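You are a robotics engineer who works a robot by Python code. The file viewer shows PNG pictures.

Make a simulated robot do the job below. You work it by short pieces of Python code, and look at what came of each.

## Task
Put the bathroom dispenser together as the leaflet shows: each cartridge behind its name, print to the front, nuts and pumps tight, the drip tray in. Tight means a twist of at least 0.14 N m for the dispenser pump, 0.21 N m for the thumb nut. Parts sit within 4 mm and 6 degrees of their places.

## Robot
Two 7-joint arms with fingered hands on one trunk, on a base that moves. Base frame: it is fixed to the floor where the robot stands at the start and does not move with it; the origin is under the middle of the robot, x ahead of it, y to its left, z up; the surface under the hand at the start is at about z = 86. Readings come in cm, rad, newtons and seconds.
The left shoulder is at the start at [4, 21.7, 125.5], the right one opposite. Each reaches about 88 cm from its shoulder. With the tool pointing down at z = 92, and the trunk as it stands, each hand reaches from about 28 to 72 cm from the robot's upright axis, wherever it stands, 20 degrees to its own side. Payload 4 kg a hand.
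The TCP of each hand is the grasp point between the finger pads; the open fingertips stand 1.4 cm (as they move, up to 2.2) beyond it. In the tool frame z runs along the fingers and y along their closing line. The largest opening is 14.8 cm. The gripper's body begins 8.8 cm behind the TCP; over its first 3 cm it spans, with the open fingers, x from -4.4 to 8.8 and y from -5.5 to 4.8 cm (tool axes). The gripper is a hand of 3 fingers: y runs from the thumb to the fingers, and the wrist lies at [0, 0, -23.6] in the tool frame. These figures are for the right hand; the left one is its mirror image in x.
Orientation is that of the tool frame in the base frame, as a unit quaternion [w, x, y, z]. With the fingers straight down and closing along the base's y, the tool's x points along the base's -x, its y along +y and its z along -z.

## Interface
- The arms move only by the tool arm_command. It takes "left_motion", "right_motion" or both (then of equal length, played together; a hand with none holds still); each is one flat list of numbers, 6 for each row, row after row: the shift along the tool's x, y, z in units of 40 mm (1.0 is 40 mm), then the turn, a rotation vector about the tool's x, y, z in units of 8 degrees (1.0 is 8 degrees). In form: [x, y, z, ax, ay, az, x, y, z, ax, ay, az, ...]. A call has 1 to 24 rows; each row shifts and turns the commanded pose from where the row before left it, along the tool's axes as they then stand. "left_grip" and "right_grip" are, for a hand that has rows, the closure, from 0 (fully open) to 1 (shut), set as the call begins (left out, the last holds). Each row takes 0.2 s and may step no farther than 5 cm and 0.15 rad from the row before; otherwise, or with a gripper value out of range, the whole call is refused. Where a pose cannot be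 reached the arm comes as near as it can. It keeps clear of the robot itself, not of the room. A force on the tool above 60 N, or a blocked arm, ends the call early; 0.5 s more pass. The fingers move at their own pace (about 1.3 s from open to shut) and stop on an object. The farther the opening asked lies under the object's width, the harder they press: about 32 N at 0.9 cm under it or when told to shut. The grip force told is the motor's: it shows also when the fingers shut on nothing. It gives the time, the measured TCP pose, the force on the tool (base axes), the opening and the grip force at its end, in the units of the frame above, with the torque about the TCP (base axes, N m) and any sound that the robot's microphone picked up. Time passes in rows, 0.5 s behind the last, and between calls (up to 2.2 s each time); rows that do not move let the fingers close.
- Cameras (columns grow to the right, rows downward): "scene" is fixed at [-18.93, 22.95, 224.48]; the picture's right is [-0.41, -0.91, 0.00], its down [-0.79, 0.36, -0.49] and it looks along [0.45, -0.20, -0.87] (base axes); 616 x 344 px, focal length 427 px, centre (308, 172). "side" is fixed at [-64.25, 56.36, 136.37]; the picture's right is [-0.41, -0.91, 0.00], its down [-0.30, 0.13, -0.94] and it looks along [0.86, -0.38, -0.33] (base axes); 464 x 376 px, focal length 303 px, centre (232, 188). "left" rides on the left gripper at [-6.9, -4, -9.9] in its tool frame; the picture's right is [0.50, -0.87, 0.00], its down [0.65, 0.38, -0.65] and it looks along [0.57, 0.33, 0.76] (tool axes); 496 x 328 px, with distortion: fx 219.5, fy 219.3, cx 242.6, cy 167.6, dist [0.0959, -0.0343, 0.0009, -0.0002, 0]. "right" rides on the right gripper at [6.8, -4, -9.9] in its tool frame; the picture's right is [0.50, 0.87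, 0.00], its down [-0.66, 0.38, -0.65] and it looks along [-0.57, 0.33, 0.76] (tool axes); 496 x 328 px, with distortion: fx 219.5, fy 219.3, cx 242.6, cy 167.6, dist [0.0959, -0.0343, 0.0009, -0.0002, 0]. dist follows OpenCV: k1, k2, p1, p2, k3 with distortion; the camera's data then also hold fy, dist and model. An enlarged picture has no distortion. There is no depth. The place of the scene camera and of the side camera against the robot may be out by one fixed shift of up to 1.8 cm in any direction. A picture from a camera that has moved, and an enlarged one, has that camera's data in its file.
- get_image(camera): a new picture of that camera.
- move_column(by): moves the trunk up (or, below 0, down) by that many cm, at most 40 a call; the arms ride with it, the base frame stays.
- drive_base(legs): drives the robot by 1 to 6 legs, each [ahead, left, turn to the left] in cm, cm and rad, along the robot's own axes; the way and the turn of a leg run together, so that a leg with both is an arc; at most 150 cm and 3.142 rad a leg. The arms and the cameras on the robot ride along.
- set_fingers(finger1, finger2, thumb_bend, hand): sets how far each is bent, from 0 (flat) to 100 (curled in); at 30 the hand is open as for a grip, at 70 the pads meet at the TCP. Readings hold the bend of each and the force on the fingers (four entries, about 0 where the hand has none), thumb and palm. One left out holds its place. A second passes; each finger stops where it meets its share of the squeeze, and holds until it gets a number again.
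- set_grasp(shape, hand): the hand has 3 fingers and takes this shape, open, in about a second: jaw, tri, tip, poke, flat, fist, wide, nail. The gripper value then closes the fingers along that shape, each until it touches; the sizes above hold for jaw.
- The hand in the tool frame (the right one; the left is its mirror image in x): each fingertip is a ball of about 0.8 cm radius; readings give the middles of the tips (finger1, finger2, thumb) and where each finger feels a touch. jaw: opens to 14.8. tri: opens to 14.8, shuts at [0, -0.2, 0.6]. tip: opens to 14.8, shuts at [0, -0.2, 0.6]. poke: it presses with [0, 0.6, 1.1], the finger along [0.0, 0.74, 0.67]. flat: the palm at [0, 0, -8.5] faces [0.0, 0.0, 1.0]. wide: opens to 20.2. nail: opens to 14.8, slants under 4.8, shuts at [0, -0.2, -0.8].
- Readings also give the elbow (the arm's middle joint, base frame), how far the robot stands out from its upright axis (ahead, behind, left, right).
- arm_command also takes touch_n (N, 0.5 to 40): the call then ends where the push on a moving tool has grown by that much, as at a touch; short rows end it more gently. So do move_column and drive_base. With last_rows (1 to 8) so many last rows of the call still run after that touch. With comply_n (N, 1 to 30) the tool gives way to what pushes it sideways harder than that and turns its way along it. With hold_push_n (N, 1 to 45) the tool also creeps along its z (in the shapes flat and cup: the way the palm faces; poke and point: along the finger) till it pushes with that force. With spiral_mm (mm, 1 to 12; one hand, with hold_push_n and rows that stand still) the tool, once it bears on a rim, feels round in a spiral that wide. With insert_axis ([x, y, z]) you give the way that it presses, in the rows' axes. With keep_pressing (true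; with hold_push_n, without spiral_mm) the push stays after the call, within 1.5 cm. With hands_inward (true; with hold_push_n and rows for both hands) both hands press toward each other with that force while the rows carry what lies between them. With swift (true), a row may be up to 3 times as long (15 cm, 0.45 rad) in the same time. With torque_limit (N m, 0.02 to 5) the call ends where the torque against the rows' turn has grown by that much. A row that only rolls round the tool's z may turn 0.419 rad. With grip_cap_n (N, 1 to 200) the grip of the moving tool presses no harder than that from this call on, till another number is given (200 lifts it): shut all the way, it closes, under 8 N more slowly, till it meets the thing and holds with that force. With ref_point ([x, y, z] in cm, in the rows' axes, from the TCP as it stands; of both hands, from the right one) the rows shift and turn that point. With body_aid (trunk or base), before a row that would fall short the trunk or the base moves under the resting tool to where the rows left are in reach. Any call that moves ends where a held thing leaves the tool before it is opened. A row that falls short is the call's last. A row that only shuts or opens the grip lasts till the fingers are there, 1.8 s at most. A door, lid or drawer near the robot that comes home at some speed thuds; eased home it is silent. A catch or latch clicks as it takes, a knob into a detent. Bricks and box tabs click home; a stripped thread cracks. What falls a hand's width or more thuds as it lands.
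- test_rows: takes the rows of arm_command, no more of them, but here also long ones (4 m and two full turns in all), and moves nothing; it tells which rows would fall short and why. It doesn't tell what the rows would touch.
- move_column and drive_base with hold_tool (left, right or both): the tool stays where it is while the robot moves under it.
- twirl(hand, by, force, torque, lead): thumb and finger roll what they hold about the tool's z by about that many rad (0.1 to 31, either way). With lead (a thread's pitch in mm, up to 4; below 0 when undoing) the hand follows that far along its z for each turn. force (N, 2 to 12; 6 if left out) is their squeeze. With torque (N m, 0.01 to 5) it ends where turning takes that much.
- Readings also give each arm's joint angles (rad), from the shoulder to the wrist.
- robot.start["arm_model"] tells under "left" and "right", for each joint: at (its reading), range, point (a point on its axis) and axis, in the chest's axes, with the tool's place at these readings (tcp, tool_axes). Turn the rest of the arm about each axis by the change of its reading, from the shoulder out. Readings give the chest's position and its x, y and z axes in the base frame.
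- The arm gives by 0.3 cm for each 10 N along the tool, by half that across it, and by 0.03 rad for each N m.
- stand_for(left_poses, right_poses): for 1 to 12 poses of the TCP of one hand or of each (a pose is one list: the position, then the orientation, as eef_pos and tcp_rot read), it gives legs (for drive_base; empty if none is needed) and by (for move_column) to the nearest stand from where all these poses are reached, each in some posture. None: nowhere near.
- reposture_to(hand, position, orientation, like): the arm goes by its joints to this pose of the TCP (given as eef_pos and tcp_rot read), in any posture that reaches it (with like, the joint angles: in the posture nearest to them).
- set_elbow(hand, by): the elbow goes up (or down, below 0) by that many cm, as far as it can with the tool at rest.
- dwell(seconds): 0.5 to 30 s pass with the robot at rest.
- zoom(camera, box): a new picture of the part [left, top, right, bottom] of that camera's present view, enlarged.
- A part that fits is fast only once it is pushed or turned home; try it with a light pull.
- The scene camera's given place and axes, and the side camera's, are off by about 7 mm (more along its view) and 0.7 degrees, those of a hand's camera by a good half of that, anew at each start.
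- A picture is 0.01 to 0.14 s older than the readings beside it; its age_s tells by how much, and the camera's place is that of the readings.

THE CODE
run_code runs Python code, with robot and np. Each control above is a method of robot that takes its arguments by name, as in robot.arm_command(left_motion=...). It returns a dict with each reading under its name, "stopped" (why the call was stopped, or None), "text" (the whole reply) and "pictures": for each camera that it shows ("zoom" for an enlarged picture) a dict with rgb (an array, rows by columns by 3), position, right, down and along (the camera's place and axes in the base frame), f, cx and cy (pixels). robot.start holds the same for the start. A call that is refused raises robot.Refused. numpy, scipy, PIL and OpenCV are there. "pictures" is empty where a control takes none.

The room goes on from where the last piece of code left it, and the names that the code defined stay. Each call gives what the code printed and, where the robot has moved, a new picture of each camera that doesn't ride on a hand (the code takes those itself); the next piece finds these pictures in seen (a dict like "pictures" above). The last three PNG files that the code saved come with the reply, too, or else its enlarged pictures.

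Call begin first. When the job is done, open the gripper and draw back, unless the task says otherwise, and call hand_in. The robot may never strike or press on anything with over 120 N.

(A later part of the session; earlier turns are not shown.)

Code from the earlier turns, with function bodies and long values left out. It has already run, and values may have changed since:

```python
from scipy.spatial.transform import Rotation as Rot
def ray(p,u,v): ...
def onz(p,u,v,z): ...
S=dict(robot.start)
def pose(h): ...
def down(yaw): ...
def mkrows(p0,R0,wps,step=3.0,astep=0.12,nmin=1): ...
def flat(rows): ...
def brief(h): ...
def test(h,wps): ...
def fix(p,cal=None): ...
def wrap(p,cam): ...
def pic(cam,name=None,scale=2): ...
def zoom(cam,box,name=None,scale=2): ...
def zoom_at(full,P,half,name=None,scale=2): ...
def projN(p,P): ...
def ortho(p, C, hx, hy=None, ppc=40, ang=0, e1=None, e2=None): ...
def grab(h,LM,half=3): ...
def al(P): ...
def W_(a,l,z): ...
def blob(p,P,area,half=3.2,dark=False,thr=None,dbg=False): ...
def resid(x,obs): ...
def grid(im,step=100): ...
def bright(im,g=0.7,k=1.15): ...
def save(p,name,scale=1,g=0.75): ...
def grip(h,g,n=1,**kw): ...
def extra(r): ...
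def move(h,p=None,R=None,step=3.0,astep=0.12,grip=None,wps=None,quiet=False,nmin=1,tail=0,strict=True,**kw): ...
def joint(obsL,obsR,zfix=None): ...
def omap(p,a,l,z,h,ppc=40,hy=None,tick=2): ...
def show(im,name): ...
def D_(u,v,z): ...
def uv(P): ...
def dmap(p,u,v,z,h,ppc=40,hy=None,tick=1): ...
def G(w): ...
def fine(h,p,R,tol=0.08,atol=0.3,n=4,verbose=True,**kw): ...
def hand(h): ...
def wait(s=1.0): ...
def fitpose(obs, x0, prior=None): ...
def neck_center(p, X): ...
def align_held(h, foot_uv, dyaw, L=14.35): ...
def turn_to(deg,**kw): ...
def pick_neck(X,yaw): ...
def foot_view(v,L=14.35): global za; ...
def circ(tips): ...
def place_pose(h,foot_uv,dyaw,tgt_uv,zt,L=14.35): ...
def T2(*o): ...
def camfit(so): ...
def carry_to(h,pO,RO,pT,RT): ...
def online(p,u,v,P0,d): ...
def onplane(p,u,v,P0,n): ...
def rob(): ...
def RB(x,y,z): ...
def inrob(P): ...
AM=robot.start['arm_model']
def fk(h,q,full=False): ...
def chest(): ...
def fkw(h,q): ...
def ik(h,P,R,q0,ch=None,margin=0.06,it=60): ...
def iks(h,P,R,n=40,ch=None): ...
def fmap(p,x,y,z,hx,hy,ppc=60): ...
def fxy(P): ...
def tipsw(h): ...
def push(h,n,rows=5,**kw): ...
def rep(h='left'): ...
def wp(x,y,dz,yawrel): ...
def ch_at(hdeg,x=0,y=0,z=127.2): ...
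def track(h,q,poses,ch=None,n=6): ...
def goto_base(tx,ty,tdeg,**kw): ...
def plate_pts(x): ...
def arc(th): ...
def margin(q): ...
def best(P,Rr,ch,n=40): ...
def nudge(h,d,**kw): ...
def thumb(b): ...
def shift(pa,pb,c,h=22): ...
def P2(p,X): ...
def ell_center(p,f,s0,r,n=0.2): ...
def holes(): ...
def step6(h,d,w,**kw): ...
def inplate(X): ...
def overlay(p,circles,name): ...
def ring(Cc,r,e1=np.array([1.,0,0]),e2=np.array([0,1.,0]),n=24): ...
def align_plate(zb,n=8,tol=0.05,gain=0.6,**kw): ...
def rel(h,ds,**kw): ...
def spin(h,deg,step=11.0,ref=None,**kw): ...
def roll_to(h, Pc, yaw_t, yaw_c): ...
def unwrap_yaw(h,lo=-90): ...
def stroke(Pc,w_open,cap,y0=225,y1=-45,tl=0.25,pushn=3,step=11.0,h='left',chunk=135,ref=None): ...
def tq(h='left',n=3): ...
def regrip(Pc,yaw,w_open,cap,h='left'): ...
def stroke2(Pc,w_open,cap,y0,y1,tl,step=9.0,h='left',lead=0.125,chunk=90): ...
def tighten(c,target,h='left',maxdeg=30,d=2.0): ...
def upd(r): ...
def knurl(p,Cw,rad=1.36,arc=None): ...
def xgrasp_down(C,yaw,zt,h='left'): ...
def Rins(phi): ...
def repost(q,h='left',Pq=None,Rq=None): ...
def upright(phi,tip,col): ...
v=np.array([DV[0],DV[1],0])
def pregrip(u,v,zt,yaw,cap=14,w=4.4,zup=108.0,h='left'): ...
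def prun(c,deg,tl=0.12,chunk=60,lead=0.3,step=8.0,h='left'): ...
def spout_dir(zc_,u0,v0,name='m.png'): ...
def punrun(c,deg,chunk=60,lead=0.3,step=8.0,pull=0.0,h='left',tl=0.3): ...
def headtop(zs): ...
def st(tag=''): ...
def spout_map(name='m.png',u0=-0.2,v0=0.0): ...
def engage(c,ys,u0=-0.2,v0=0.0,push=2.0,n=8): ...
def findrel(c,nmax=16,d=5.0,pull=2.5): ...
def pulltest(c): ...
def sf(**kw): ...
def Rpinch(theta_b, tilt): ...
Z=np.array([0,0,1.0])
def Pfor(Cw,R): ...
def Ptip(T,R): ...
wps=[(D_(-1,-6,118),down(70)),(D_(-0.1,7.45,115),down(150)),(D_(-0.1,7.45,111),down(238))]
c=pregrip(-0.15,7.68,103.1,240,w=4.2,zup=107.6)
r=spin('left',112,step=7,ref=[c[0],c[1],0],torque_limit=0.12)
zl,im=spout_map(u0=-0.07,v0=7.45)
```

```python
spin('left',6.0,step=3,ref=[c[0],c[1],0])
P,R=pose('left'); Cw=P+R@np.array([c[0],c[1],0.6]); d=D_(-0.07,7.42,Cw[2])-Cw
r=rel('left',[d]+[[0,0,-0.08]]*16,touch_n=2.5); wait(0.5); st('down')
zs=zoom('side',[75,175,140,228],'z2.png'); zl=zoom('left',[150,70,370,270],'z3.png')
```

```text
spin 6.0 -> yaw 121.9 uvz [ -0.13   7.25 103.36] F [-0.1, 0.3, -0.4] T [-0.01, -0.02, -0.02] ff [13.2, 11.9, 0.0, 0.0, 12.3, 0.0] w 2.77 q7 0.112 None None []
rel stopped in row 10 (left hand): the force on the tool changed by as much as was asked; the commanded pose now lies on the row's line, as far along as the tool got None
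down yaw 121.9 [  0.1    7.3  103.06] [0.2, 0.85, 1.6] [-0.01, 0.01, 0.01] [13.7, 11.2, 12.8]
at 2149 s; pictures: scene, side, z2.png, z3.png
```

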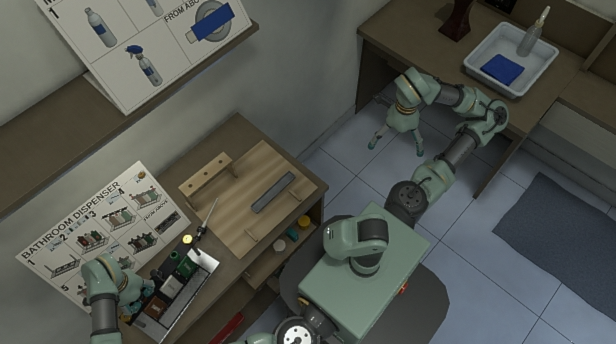

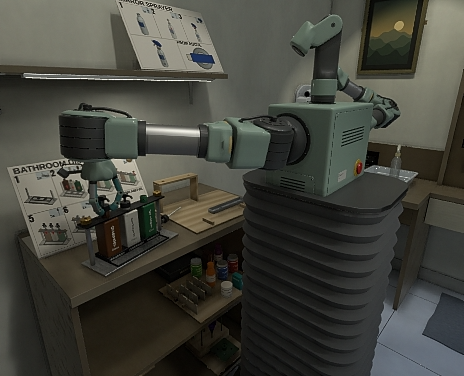

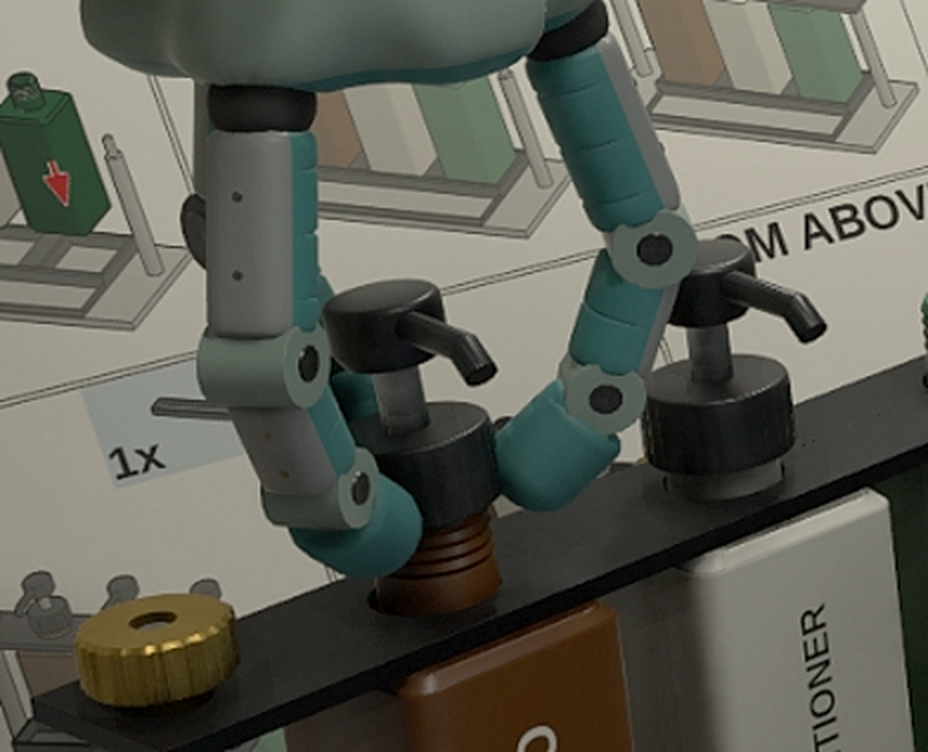

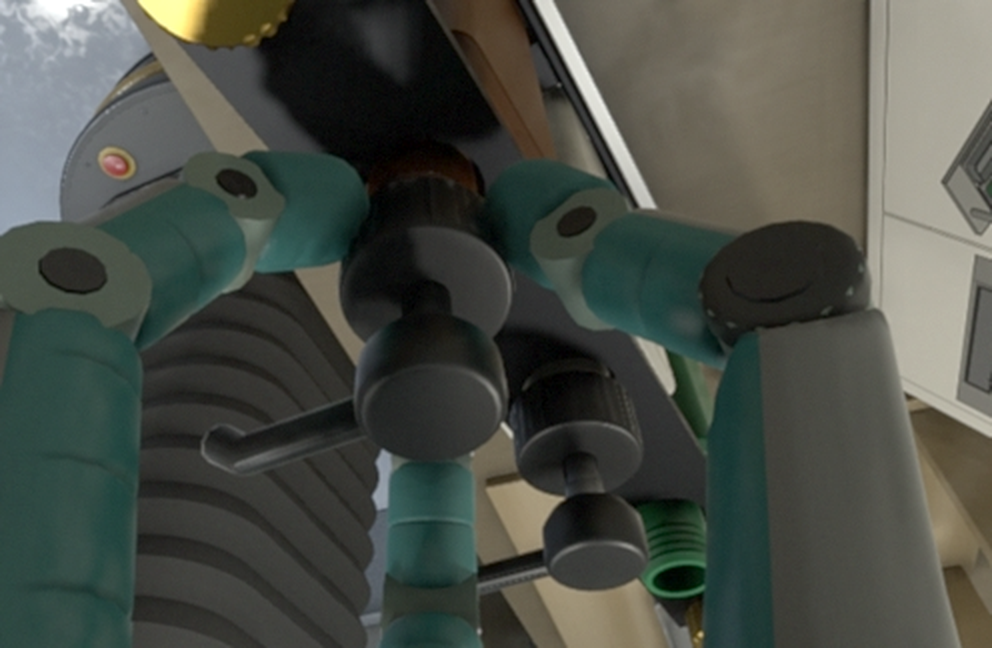

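```python
def wiggle(rad,push=2.0,n=12,h='left'):
    pts=[np.zeros(2)]+[rad*np.array([np.cos(a),np.sin(a)]) for a in np.linspace(0,2*np.pi,n+1)]+[np.zeros(2)]*3
    rows=[]
    for a,b in zip(pts[:-1],pts[1:]): rows+=[float((b-a)[0]/4),float((b-a)[1]/4),0,0,0,0]
    r=robot.arm_command(**{h+'_motion':rows},hold_push_n=push); upd(r); st('wiggle %s %s'%(r['stopped'],r.get('heard')))
wiggle(0.18)
if pose('left')[0][2]>102.75: wiggle(0.3)
zs=zoom('side',[75,175,140,228],'z2.png'); zl=zoom('left',[150,70,370,270],'z3.png')
```

```text
wiggle None None yaw 121.9 [  0.14   7.19 102.23] [-0.39, 0.42, 2.74] [0.05, -0.03, -0.01] [13.7, 11.0, 12.4]
at 2153 s; pictures: scene, side, z2.png, z3.png
```

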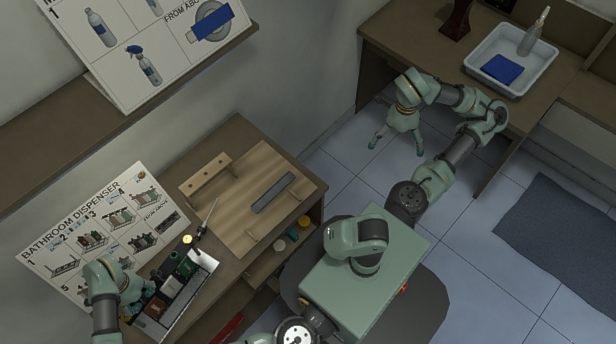

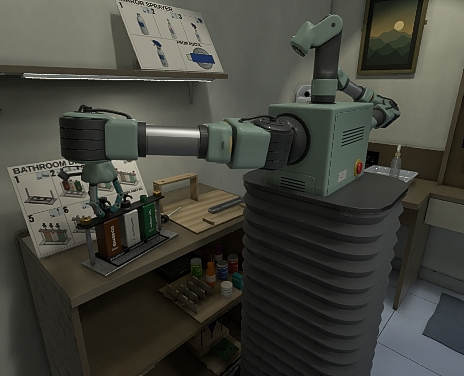

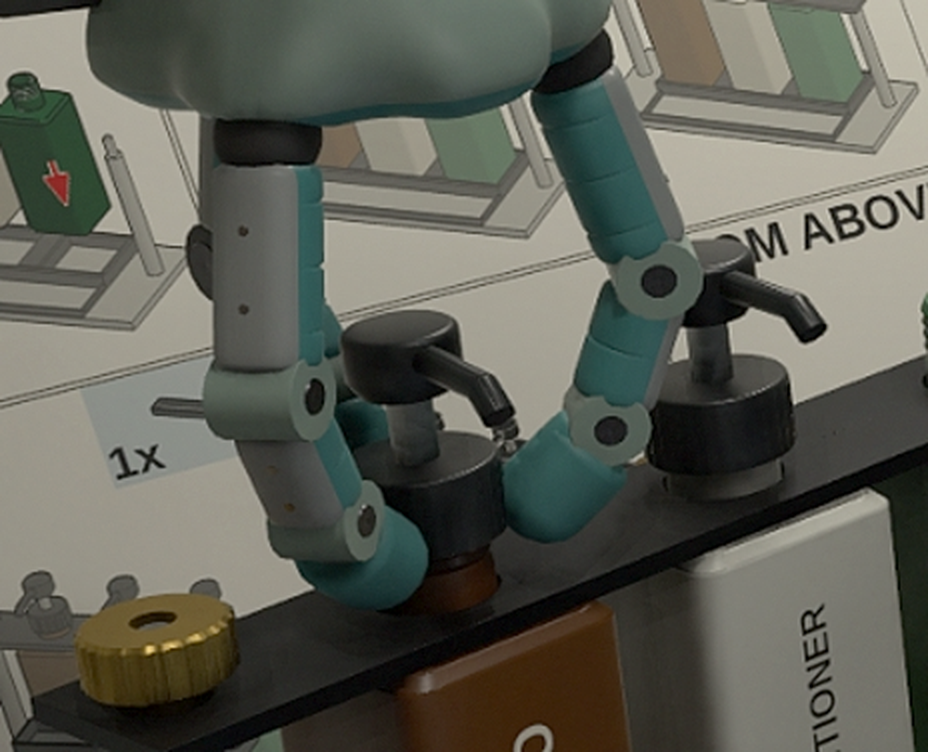

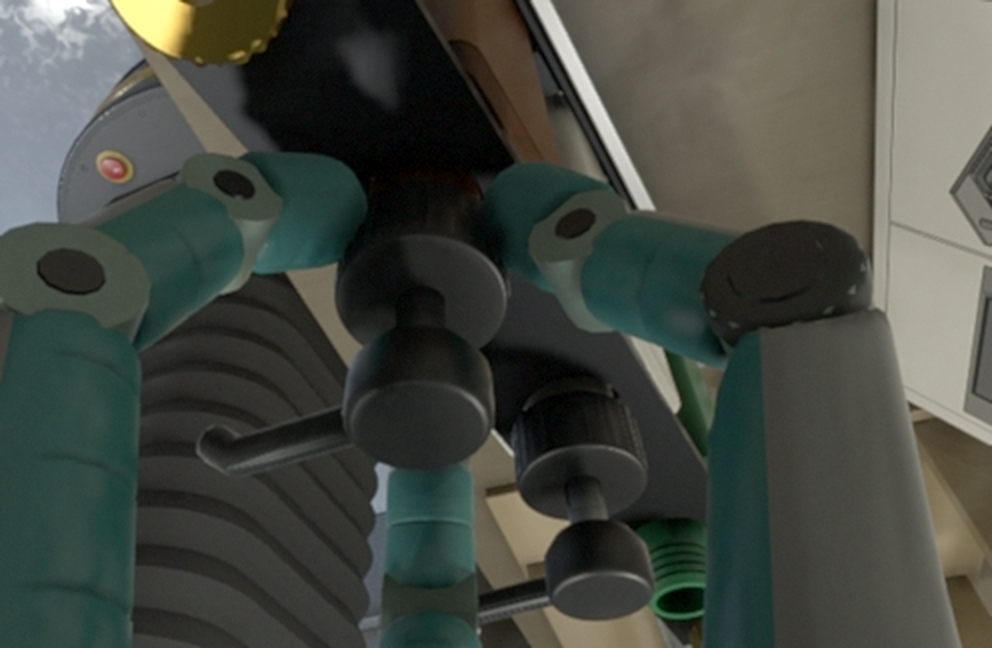

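```python
zl,im=spout_map(u0=-0.07,v0=7.45)
c,rad=circ(S['left_fingertips'])
r=robot.arm_command(left_motion=[0,0,0,0,0,5/8.]+[0.0]*18,ref_point=[float(c[0]),float(c[1]),0.0]); upd(r); st('cw')
held=pulltest(c); print(held)
```

```text
cw yaw 116.9 [  0.17   7.19 102.24] [-0.49, 0.27, 2.01] [0.05, -0.02, 0.02] [14.4, 11.1, 11.8]
holds yaw 116.9 [  0.07   7.34 102.52] [-0.58, -1.16, -5.58] [0.02, 0.01, 0.01] [13.1, 10.1, 10.3]
True
at 2162 s; pictures: scene, side, m.png
```

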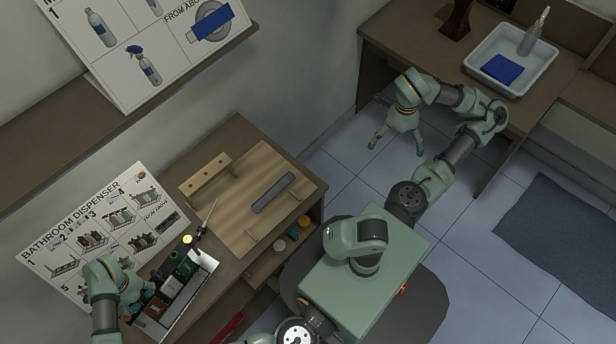

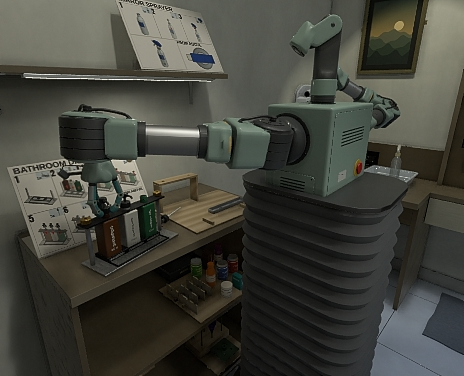

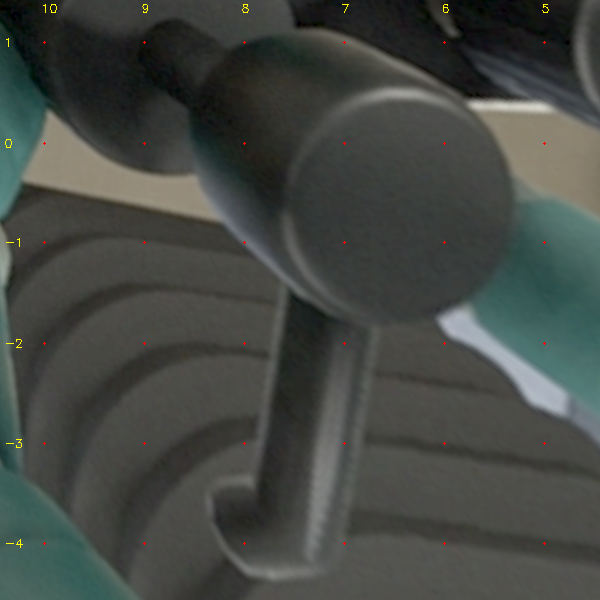

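```python
r=rel('left',[-Z*0.12,[0,0,0]]); wait(0.5); st()
ok=prun(c,113,tl=0.10,chunk=38); assert ok
zs=zoom('side',[75,175,140,228],'z1.png')
c=pregrip(0.0,7.35,102.5,240,w=4.1,zup=107.8)
zl=zoom('left',[150,70,370,270],'z2.png')
ok=prun(c,236,tl=0.10,chunk=48)
zs=zoom('side',[75,175,140,228],'z3.png')
```

```text
rel None None
 yaw 116.9 [  0.07   7.36 102.48] [-0.18, -0.99, -3.69] [0.07, -0.01, 0.0] [13.2, 10.5, 11.3]
  yaw 78.8 uvz [  0.07   7.28 102.46] F [-2.7, 0.0, -1.5] T [0.02, -0.04, 0.02] ff [14.5, 11.2, 10.8] q7 -0.613 None None []
  yaw 40.7 uvz [ -0.05   7.22 102.36] F [-2.2, 0.9, 0.5] T [0.0, -0.01, 0.04] ff [13.9, 11.9, 10.7] q7 -1.258 None None []
  yaw 3.8 uvz [ -0.26   7.29 102.29] F [-0.1, 1.7, 3.3] T [-0.03, -0.01, 0.02] ff [14.2, 11.8, 11.1] q7 -1.894 None None []
rel None None
gripped [  0.09   7.29 102.51] yaw -120.3 F [0.1, 0.14, -0.09] T [-0.01, 0.0, 0.02] ff [6.9, 7.8, 0.0, 0.1, 7.3, 0.1] c [-0.01 -0.27  0.48] 2.09 centre [ -0.03   7.53 101.91]
  yaw -167.8 uvz [ -0.2    7.15 102.37] F [-0.7, 0.6, 0.1] T [-0.02, 0.01, 0.03] ff [7.0, 8.1, 8.1] q7 1.314 None None []
  yaw 144.1 uvz [ -0.2    7.27 102.42] F [-0.2, -0.7, 0.1] T [-0.05, -0.03, 0.04] ff [7.8, 8.2, 7.9] q7 0.492 None None []
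  yaw 95.9 uvz [ -0.41   7.6  102.46] F [-0.7, 0.1, 0.2] T [-0.04, -0.01, 0.04] ff [6.9, 8.4, 8.3] q7 -0.318 None None []
  yaw 48.0 uvz [ -0.15   7.66 102.32] F [-0.1, -0.3, 0.6] T [0.01, 0.04, 0.02] ff [7.4, 8.4, 8.6] q7 -1.152 None None []
  yaw 3.8 uvz [ -0.08   7.68 102.17] F [-0.4, 0.4, 0.6] T [0.02, 0.01, 0.03] ff [8.1, 8.9, 9.0] q7 -1.913 None None []
at 2197 s; pictures: scene, side, z1.png, z2.png, z3.png
```

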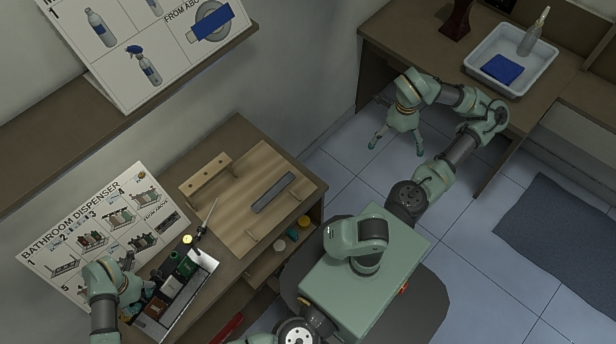

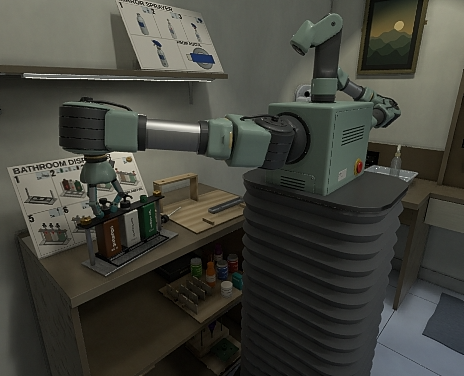

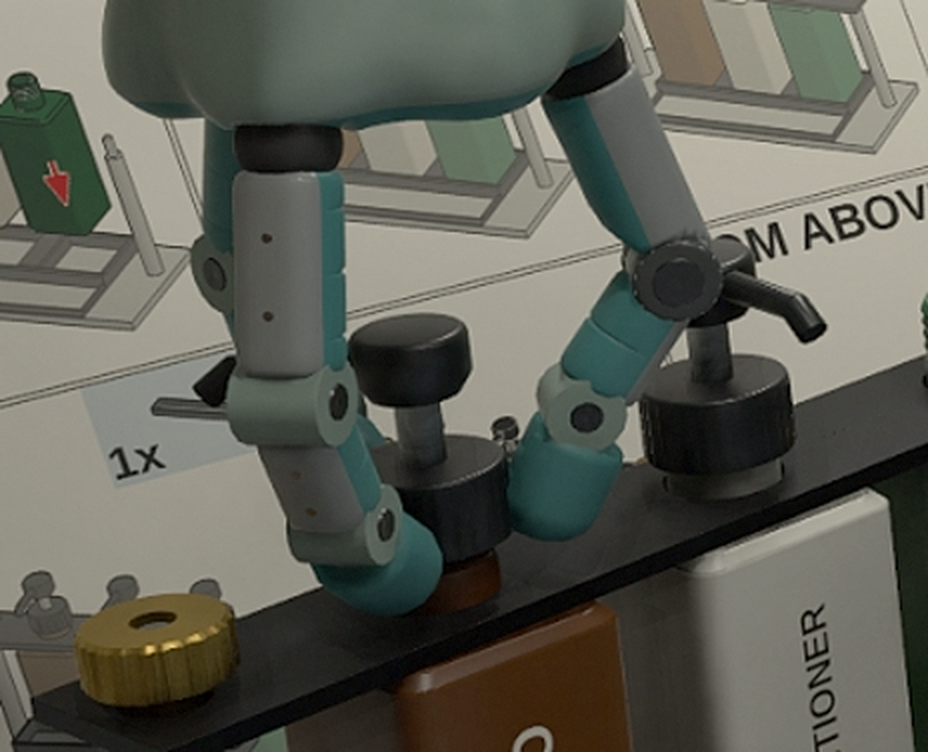

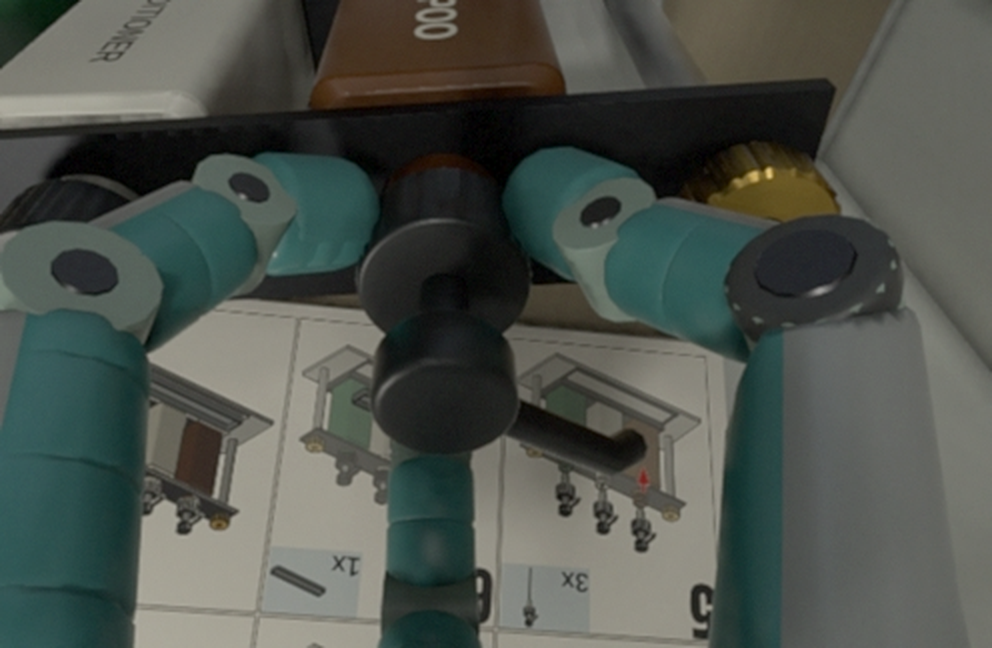

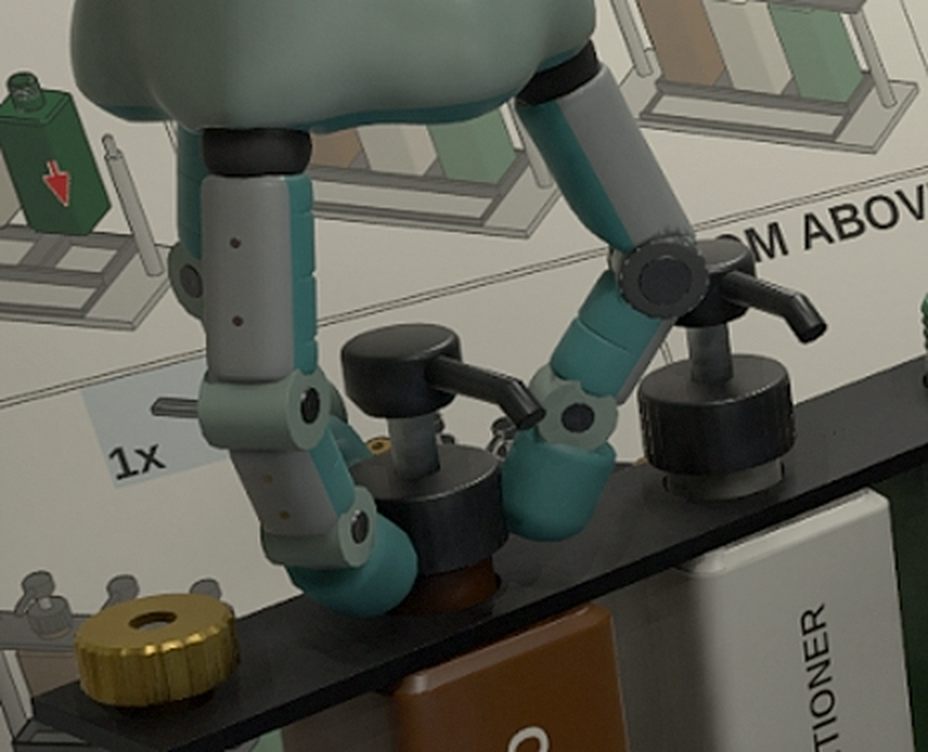

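```python
c=pregrip(-0.08,7.48,102.35,241,w=4.1,zup=107.6)
ok=prun(c,237,tl=0.10,chunk=48); assert ok
zl=zoom('left',[150,70,370,270],'z2.png')
c=pregrip(-0.08,7.48,102.15,243,w=4.1,zup=107.6,cap=20)
ok=prun(c,96,tl=0.10,chunk=32,step=6)
if ok: ok=prun(c,45,tl=0.08,chunk=22.5,step=2.5)
print(tq())
zl,im=spout_map(u0=-0.07,v0=7.45)
zs=zoom('side',[75,175,140,228],'z3.png')
```

```text
rel None None
gripped [ -0.06   7.55 102.14] yaw -118.6 F [-0.47, 0.28, -0.16] T [-0.02, 0.01, 0.03] ff [11.5, 11.7, 0.0, 0.1, 11.6, 0.0] c [ 0.05 -0.08  0.49] 2.12 centre [ -0.05   7.65 101.54]
  yaw -166.4 uvz [ -0.12   7.42 102.01] F [0.7, -0.2, 0.1] T [0.01, -0.01, 0.05] ff [11.4, 12.7, 11.9] q7 1.328 None None []
  yaw 145.4 uvz [ -0.14   7.47 101.98] F [3.8, 0.2, 0.3] T [-0.05, -0.02, 0.0] ff [11.3, 13.3, 12.9] q7 0.515 None None []
  yaw 97.5 uvz [ -0.13   7.53 101.99] F [0.4, -2.0, 0.6] T [-0.01, -0.04, 0.02] ff [12.5, 12.9, 12.4] q7 -0.298 None None []
  yaw 49.4 uvz [ -0.11   7.52 101.94] F [0.4, -1.0, 0.4] T [-0.01, -0.02, 0.02] ff [12.4, 12.4, 12.6] q7 -1.115 None None []
  yaw 4.5 uvz [ -0.04   7.54 101.84] F [-0.7, -0.5, 0.8] T [0.03, 0.0, 0.03] ff [12.9, 12.2, 11.9] q7 -1.888 None None []
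rel None None
gripped [  0.04   7.26 102.19] yaw -116.8 F [-0.12, -0.01, -0.15] T [0.03, 0.04, 0.02] ff [11.4, 11.8, 0.0, 0.0, 12.5, 0.0] c [-0.07 -0.05  0.5 ] 2.11 centre [ -0.04   7.28 101.59]
  yaw -148.7 uvz [ -0.11   7.27 102.1 ] F [0.1, 0.6, 2.1] T [0.04, -0.01, 0.05] ff [12.0, 11.7, 13.3] q7 1.62 None None []
  yaw 179.1 uvz [ -0.14   7.27 102.11] F [0.0, -0.2, -0.3] T [-0.03, -0.02, 0.04] ff [12.1, 11.8, 13.4] q7 1.086 None None []
  yaw 147.4 uvz [ -0.19   7.29 102.09] F [-0.6, 0.3, 0.4] T [0.04, -0.02, 0.01] ff [11.5, 11.8, 13.2] q7 0.548 None None []
  yaw 124.8 uvz [ -0.17   7.42 102.04] F [-1.9, 0.8, -0.3] T [0.0, 0.05, 0.05] ff [17.4, 16.3, 18.5] q7 0.168 None None []
  yaw 107.8 uvz [ -0.19   7.45 102.02] F [0.1, 0.5, 0.0] T [-0.01, 0.01, 0.21] ff [19.5, 17.2, 17.4] q7 -0.126 stopped in row 8 (left hand): the torque grew by the amount asked; the commanded pose is now the measured one None ['stopped in row 8 (left hand): the torque grew by the amount asked; the commanded pose is now the measured one']
0.18666666666666668
at 2255 s; pictures: scene, side, z2.png, m.png, z3.png
```

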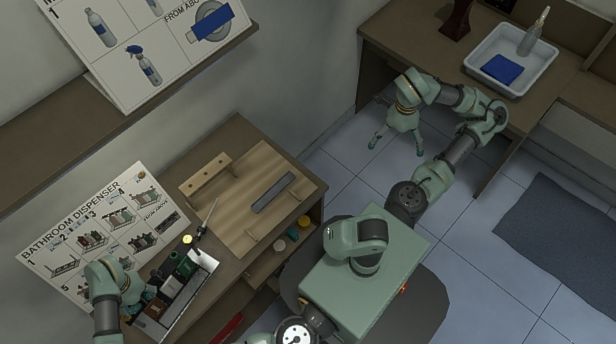

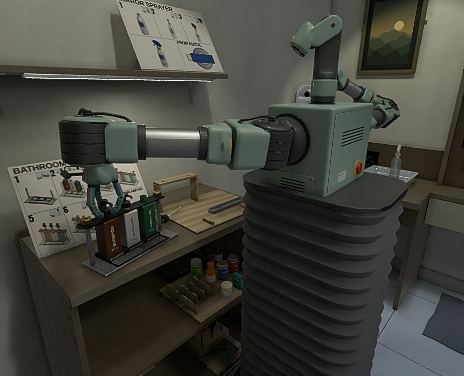

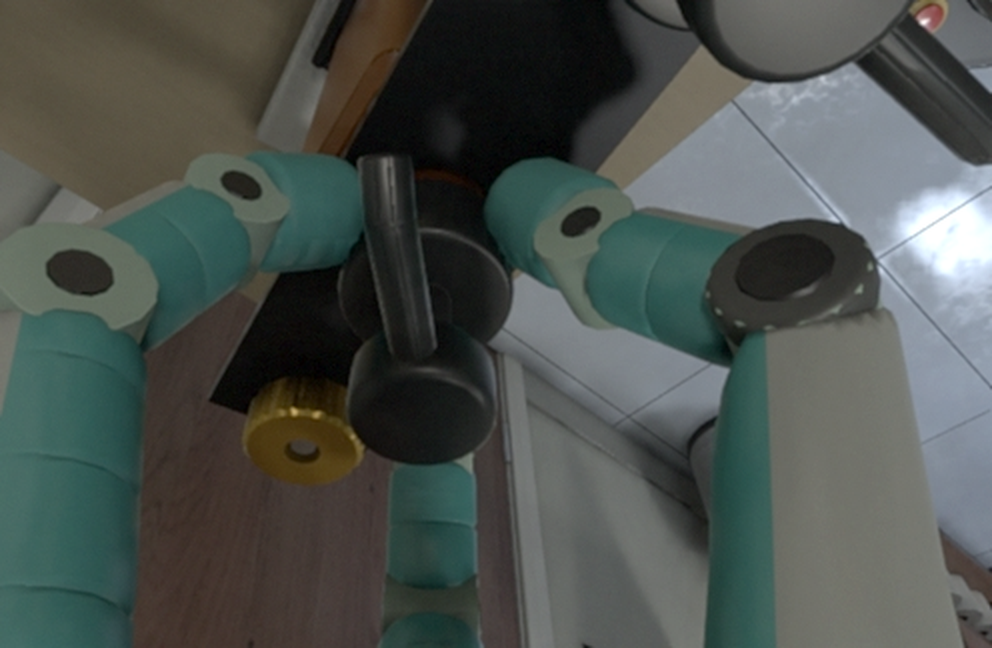

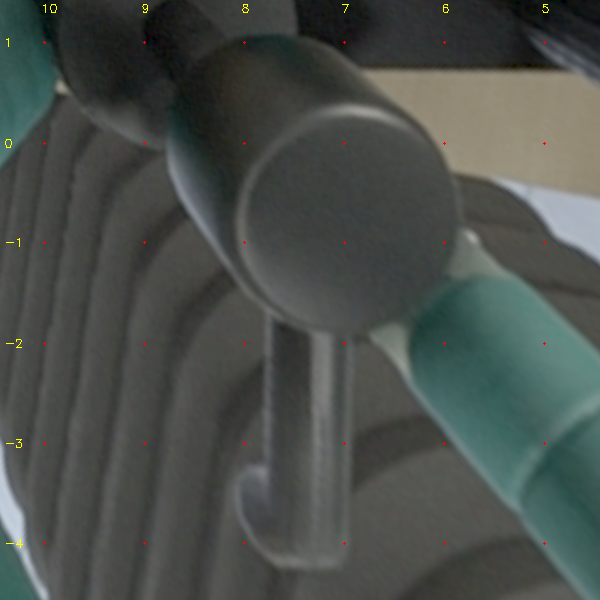

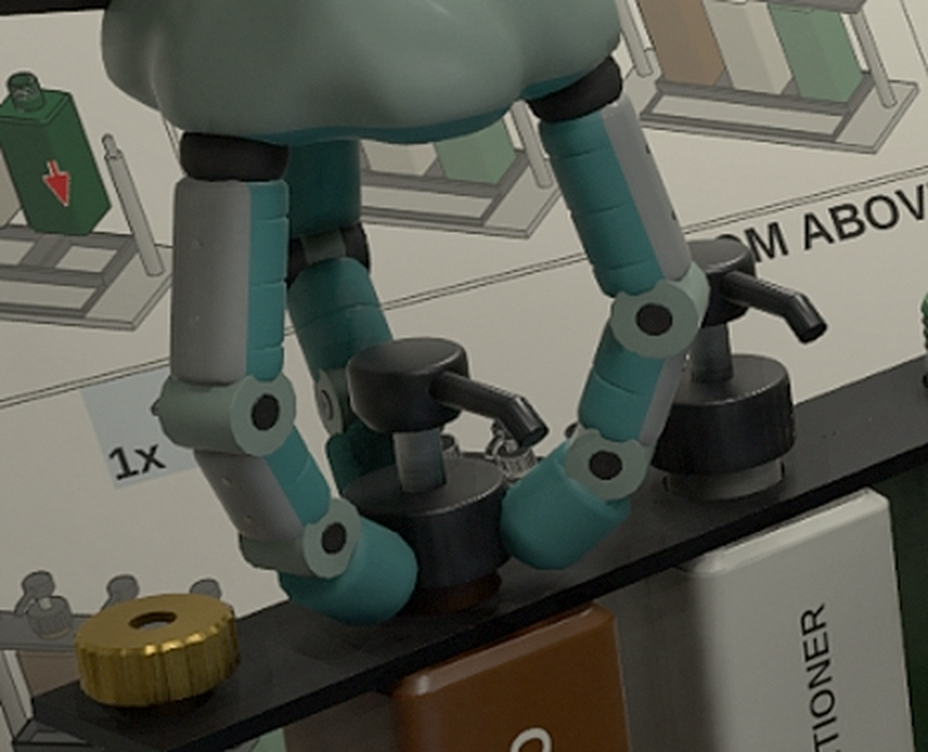

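```python
res=tighten(c,0.26,maxdeg=3,d=1.5); print(res, tq(n=6))
grip('left',G(4.1),2); brief('left')
r=rel('left',[[0,0,1.0]]*7,touch_n=3)
zs=zoom('side',[70,180,170,261],'z1.png')
zl=zoom('left',[150,70,370,270]); show(dmap(zl,-1.7,7.4,104.6,3.5,ppc=100),'m2.png')
```

```text
yaw 107.0 T 0.220 F [0.71, -0.18, 0.32] ff [20.5, 16.5, 16.6] dtips [0.11 0.2  0.08] z 102.0 None
  yaw 105.3 T 0.205 F [-1.23, 0.66, -0.04] ff [21.2, 16.8, 16.1] dtips [0.11 0.2  0.08] z 101.98 None
('more', [0.22, 0.20500000000000002]) 0.21166666666666667
left t 2263.2 p [ 26.39  56.29 102.04] yaw 104.9 tilt 0.3 F [0.5, -0.2, 0.8] T [0.0, 0.0, -0.01] w 4.05 ff 0.0 q [1.735, 1.098, -1.768, 1.684, -2.068, 1.822, -0.178] elb [-1.68, 57.12, 127.34] stop None
rel None None
at 2266 s; pictures: scene, side, z1.png, m2.png
```

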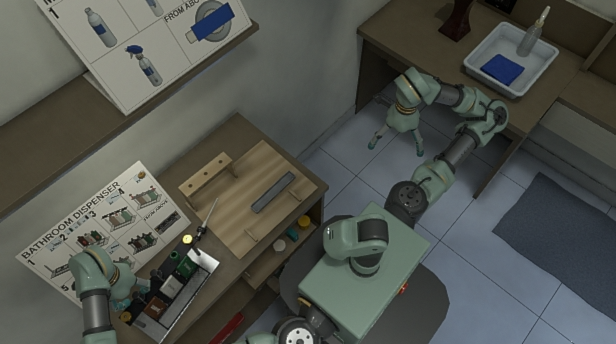

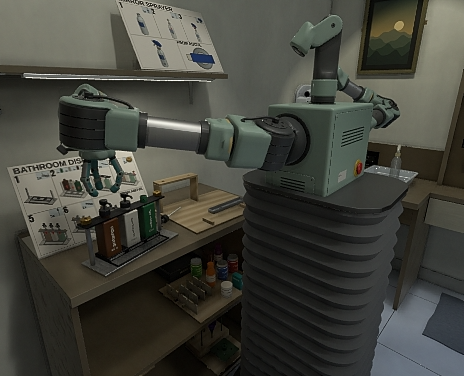

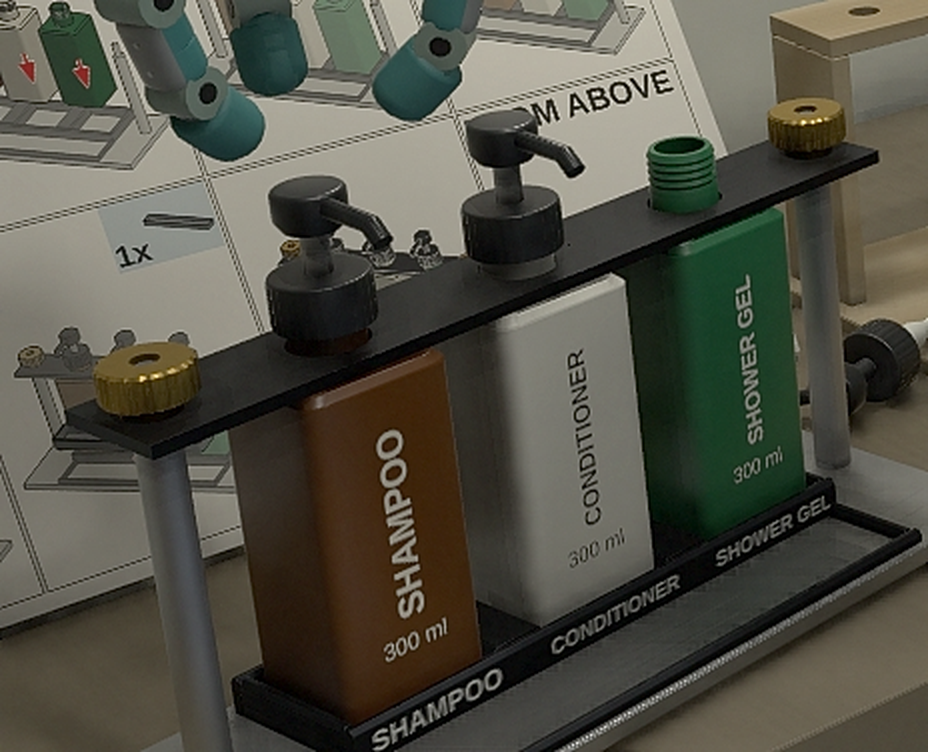

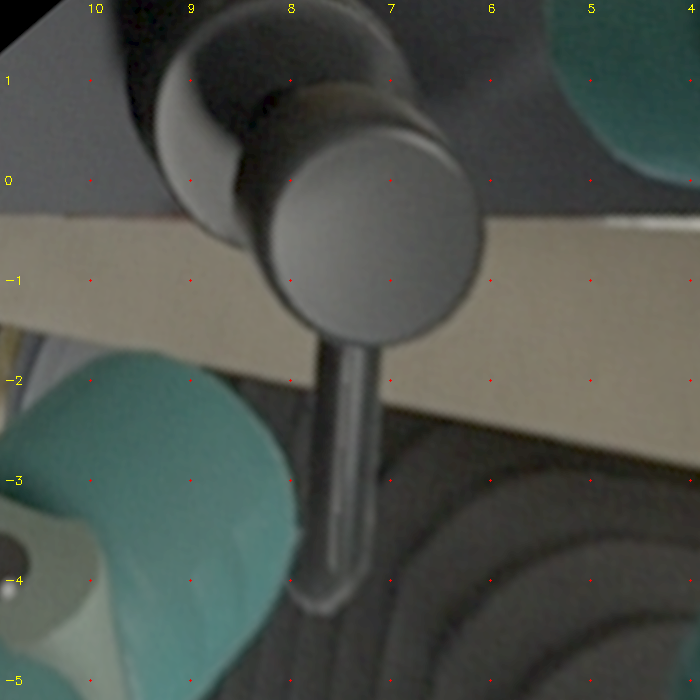

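```python
print(np.round(AM['left']['range'],2))
grip('left',0.0,2,grip_cap_n=30)
wps=[(D_(-0.2,7.4,114),down(105)),(W_(52,22,114),down(150)),(W_(55,14,106),down(200))]
r=move('left',wps=wps,step=2.0,astep=0.14)
pl=pic('left','l.png')
zl=zoom_at(pl,W_(55,17,88),9)
show(omap(zl,56,15,87.6,9,ppc=50,hy=8,tick=1),'m.png')
pl1=pl
show(omap(pl,55,17,100.05,9,ppc=50,hy=9,tick=1),'m2.png')
```

```text
[[-1.15  2.97]
 [-0.4   2.57]
 [-2.57  2.57]
 [ 0.03  2.51]
 [-2.86  2.86]
 [-2.86  2.86]
 [-3.    3.  ]]
left t 2273.3 p [ 45.85  33.45 105.96] yaw -160.0 tilt 0.3 F [0.9, -0.4, 0.3] T [0.03, 0.01, -0.01] w 14.69 ff 0.1 q [1.59, 0.398, -1.431, 1.417, -2.314, 2.133, 1.763] elb [20.72, 45.71, 125.59] stop None
at 2273 s; pictures: scene, side, l.png, m.png, m2.png
```

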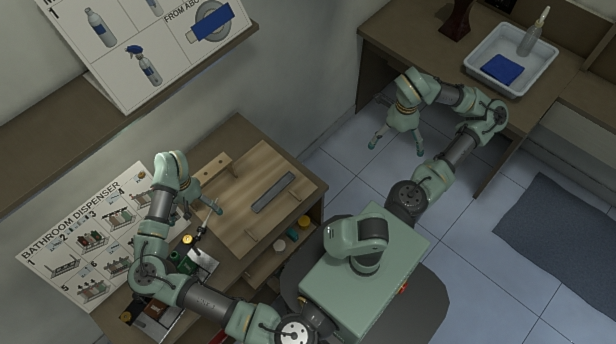

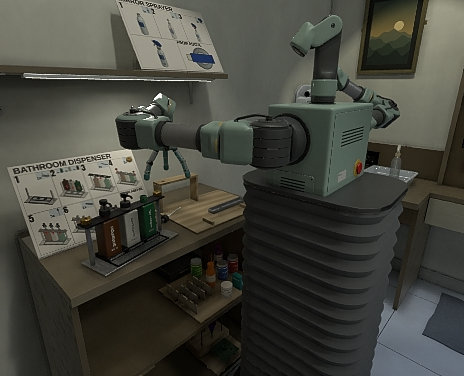

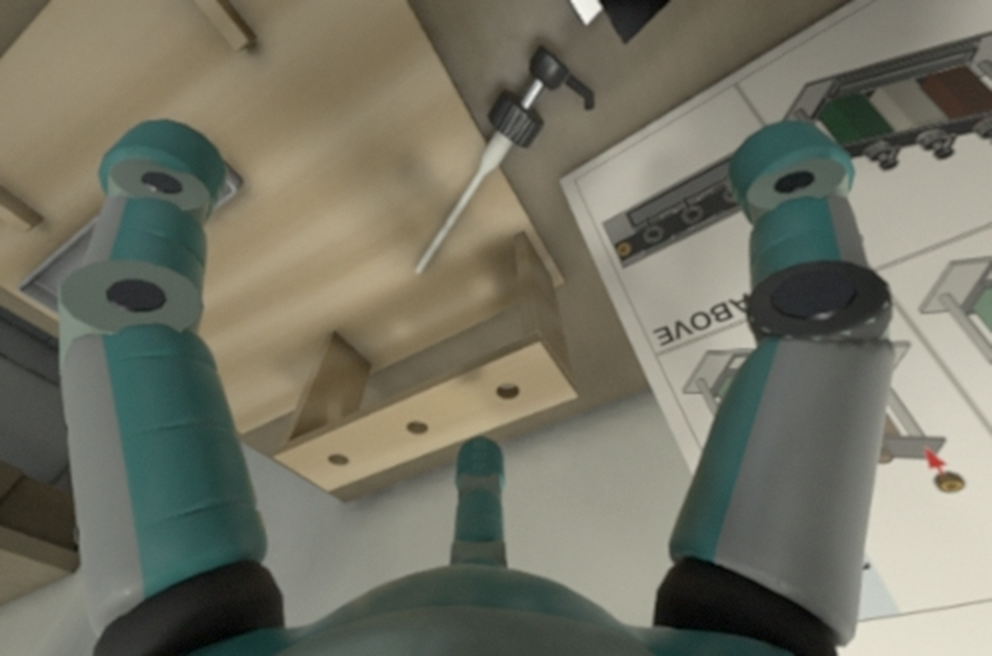

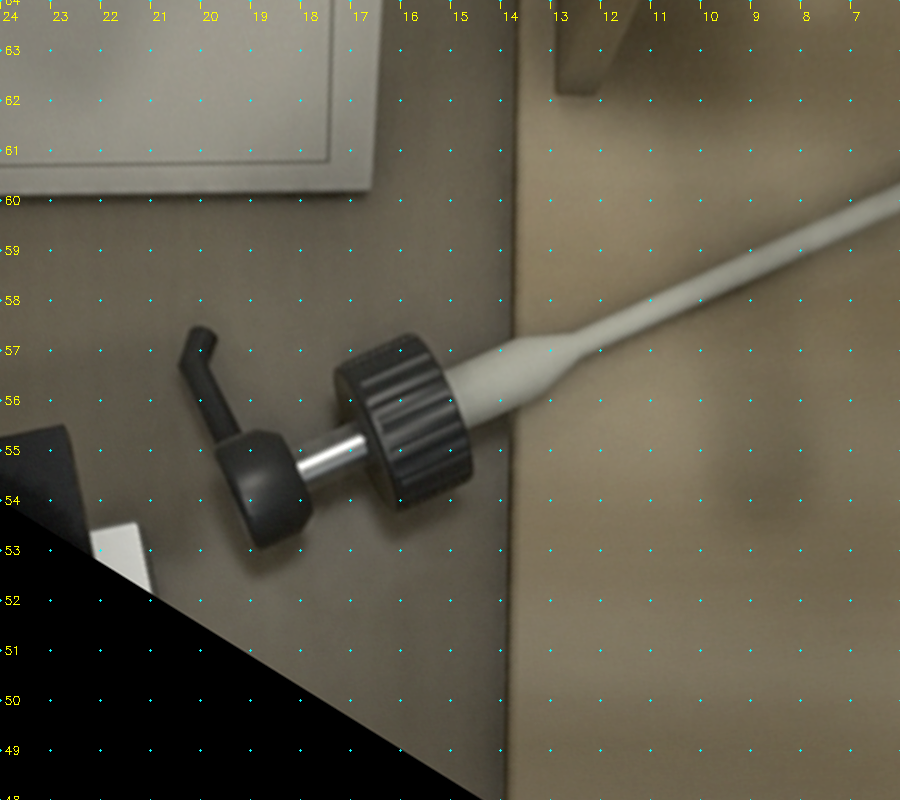

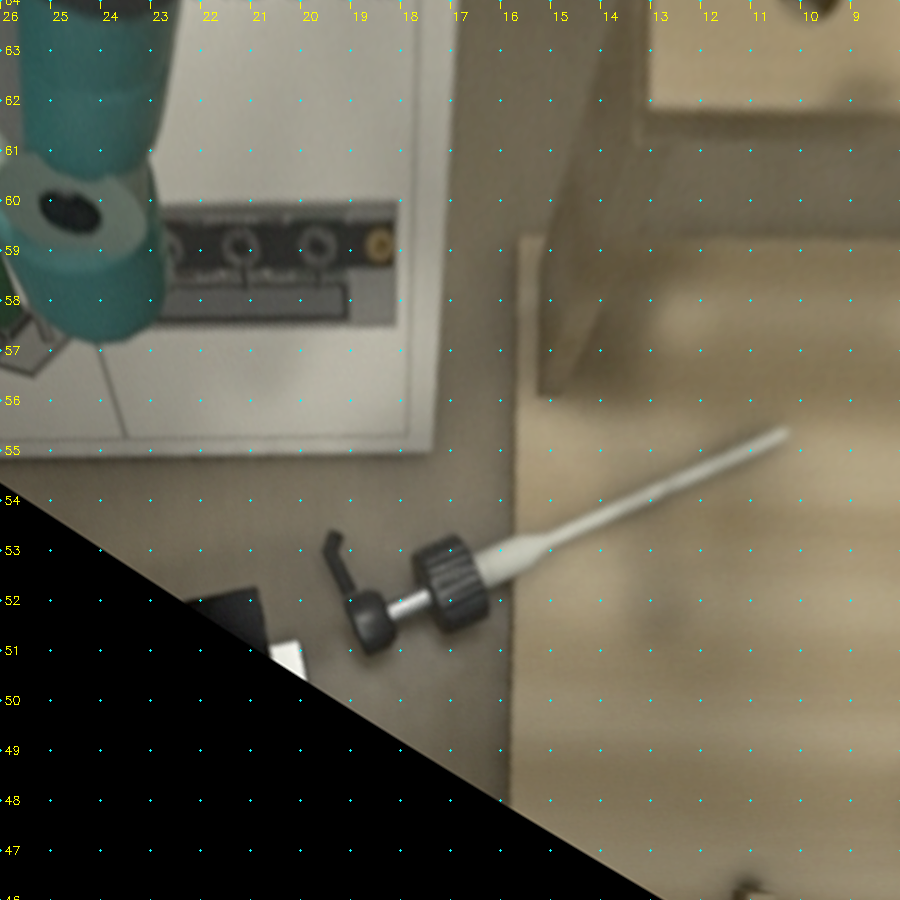

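```python
ps=seen['side'] if 'cam' in seen['side'] else wrap(seen['side'],'side')
o,d=ray(ps,130.5,149.0); oa,da=al(o),al(o+d)-al(o); t=(16.5-oa[1])/da[1]; print('top right',oa+t*da)
o,d=ray(pl1,561/2,180/2); print('bottom right',al(onz(pl1,561/2,180/2,86.1)))
for px in [(655,365),(690,450)]:
    o,d=ray(pl1,px[0]/2,px[1]/2); oa,da=al(o),al(o+d)-al(o); t=(16.5-oa[1])/da[1]; print(oa+t*da)
CC=W_(55.55,15.95,87.6); thC=-64.4; yawC=22+thC+180
Rc=down(yawC)@Rot.from_rotvec([np.radians(-7),0,0]).as_matrix()
print(np.round(Rc,2), al(Rc[:,1]*10), al(-Rc[:,2]*10))
Pd=CC-Rc@np.array([0.15,-0.55,0.6]); print(al(Pd))
for t in ([-3.0,1.75,0.6],[2.19,1.28,0.6],[0,-3.2,0.6],[0,-6.7,-3.3],[-5.9,3.4,-3.3],[0,0,-10],[-8.8,-5.1,-10]): print(t,np.round(al(Pd+Rc@np.array(t)),2))
```

```text
top right [ 76.896  16.5   112.165]
bottom right [60.968 16.619 86.1  ]
[81.265 16.5   86.846]
[79.421 16.5   97.243]
[[ 0.74 -0.67 -0.08]
 [-0.67 -0.73 -0.09]
 [ 0.    0.12 -0.99]] [-8.951 -4.289  1.219] [1.099 0.527 9.925]
[55.059 15.881 88.263]
[-3.0, 1.75, 0.6] [52.13 17.8  87.88]
[2.19, 1.28, 0.6] [54.79 13.33 87.82]
[0, -3.2, 0.6] [57.86 17.22 87.28]
[0, -6.7, -3.3] [61.42 18.93 90.72]
[-5.9, 3.4, -3.3] [49.83 19.92 91.95]
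[0, 0, -10] [56.16 16.41 98.19]
[-8.8, -5.1, -10] [56.92 26.53 97.57]
at 2273 s; pictures: none, as the robot has not moved
```

```python
r=robot.set_grasp(shape='jaw',hand='left'); upd(r)
sf(finger1=56,finger2=61.3,thumb_bend=56); sf(finger1=56,finger2=61.3,thumb_bend=56)
ax=Rc[:,0]
wps=[(Pd+ax*2.2+Z*17,Rc)]
print(test('left',wps+[(Pd,Rc)])['text'])
r=move('left',wps=wps,step=1.5,astep=0.12)
r=move('left',Pd+ax*2.2+Z*3.8,Rc,step=0.6,touch_n=2.5,strict=False); assert r['stopped'] is None
r=move('left',Pd+Z*3.0,Rc,step=0.3,touch_n=2.0,strict=False); assert r['stopped'] is None
fine('left',Pd+Z*3.0,Rc,n=2)
zl=zoom('left',[150,50,370,250],'z1.png'); show(omap(zl,55.5,15,87.6,5,ppc=70,hy=5,tick=1),'m.png')
zs=zoom('side',[135,165,205,235],'z2.png')
```

```text
{'finger1': 56, 'finger2': 61.3, 'thumb_bend': 56} [55.0, 61.0, 56.0] [[-2.98, 1.73, 0.68], [2.11, 1.17, 0.6], [0.02, -3.42, 0.67]] [0.0, 0.1, 0.0] F [0.4, -1.2, 0.5] []
{'finger1': 56, 'finger2': 61.3, 'thumb_bend': 56} [56.0, 61.0, 56.0] [[-2.9, 1.74, 0.63], [2.11, 1.17, 0.6], [0.02, -3.42, 0.67]] [0.0, 0.1, 0.0] F [0.0, -0.2, -0.2] []
every row is in reach
left fingertips at the last pose, as now bent (base frame): [[41.7, 36.1, 87.8], [45.8, 33.1, 87.8], [47.3, 37.9, 87.2]]
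left t 2279.1 p [ 46.67  33.93 105.2 ] yaw 137.5 tilt 7.1 F [0.6, -0.1, 0.2] T [0.01, -0.02, 0.04] w 4.35 ff 0.0 q [1.656, 0.358, -1.588, 1.225, -2.054, 2.016, 0.592] elb [21.54, 44.68, 127.86] stop None
left t 2284.8 p [46.63 34.04 92.3 ] yaw 137.6 tilt 7.0 F [-0.2, -0.6, -0.6] T [0.02, -0.01, -0.04] w 4.35 ff 0.1 q [1.426, 0.347, -1.597, 1.192, -2.117, 1.794, 0.67] elb [21.73, 44.38, 119.57] stop None
left t 2287.0 p [45.36 35.27 91.01] yaw 137.5 tilt 7.0 F [-0.9, 0.3, 0.2] T [0.0, 0.0, 0.03] w 4.35 ff 0.0 q [1.396, 0.398, -1.574, 1.244, -2.149, 1.796, 0.674] elb [20.22, 45.71, 118.57] stop None
fine 1 err [0.159 0.18  0.027] ang 0.12 F [-0.1, -0.5, 0.0]
at 2288 s; pictures: scene, side, z1.png, m.png, z2.png
```

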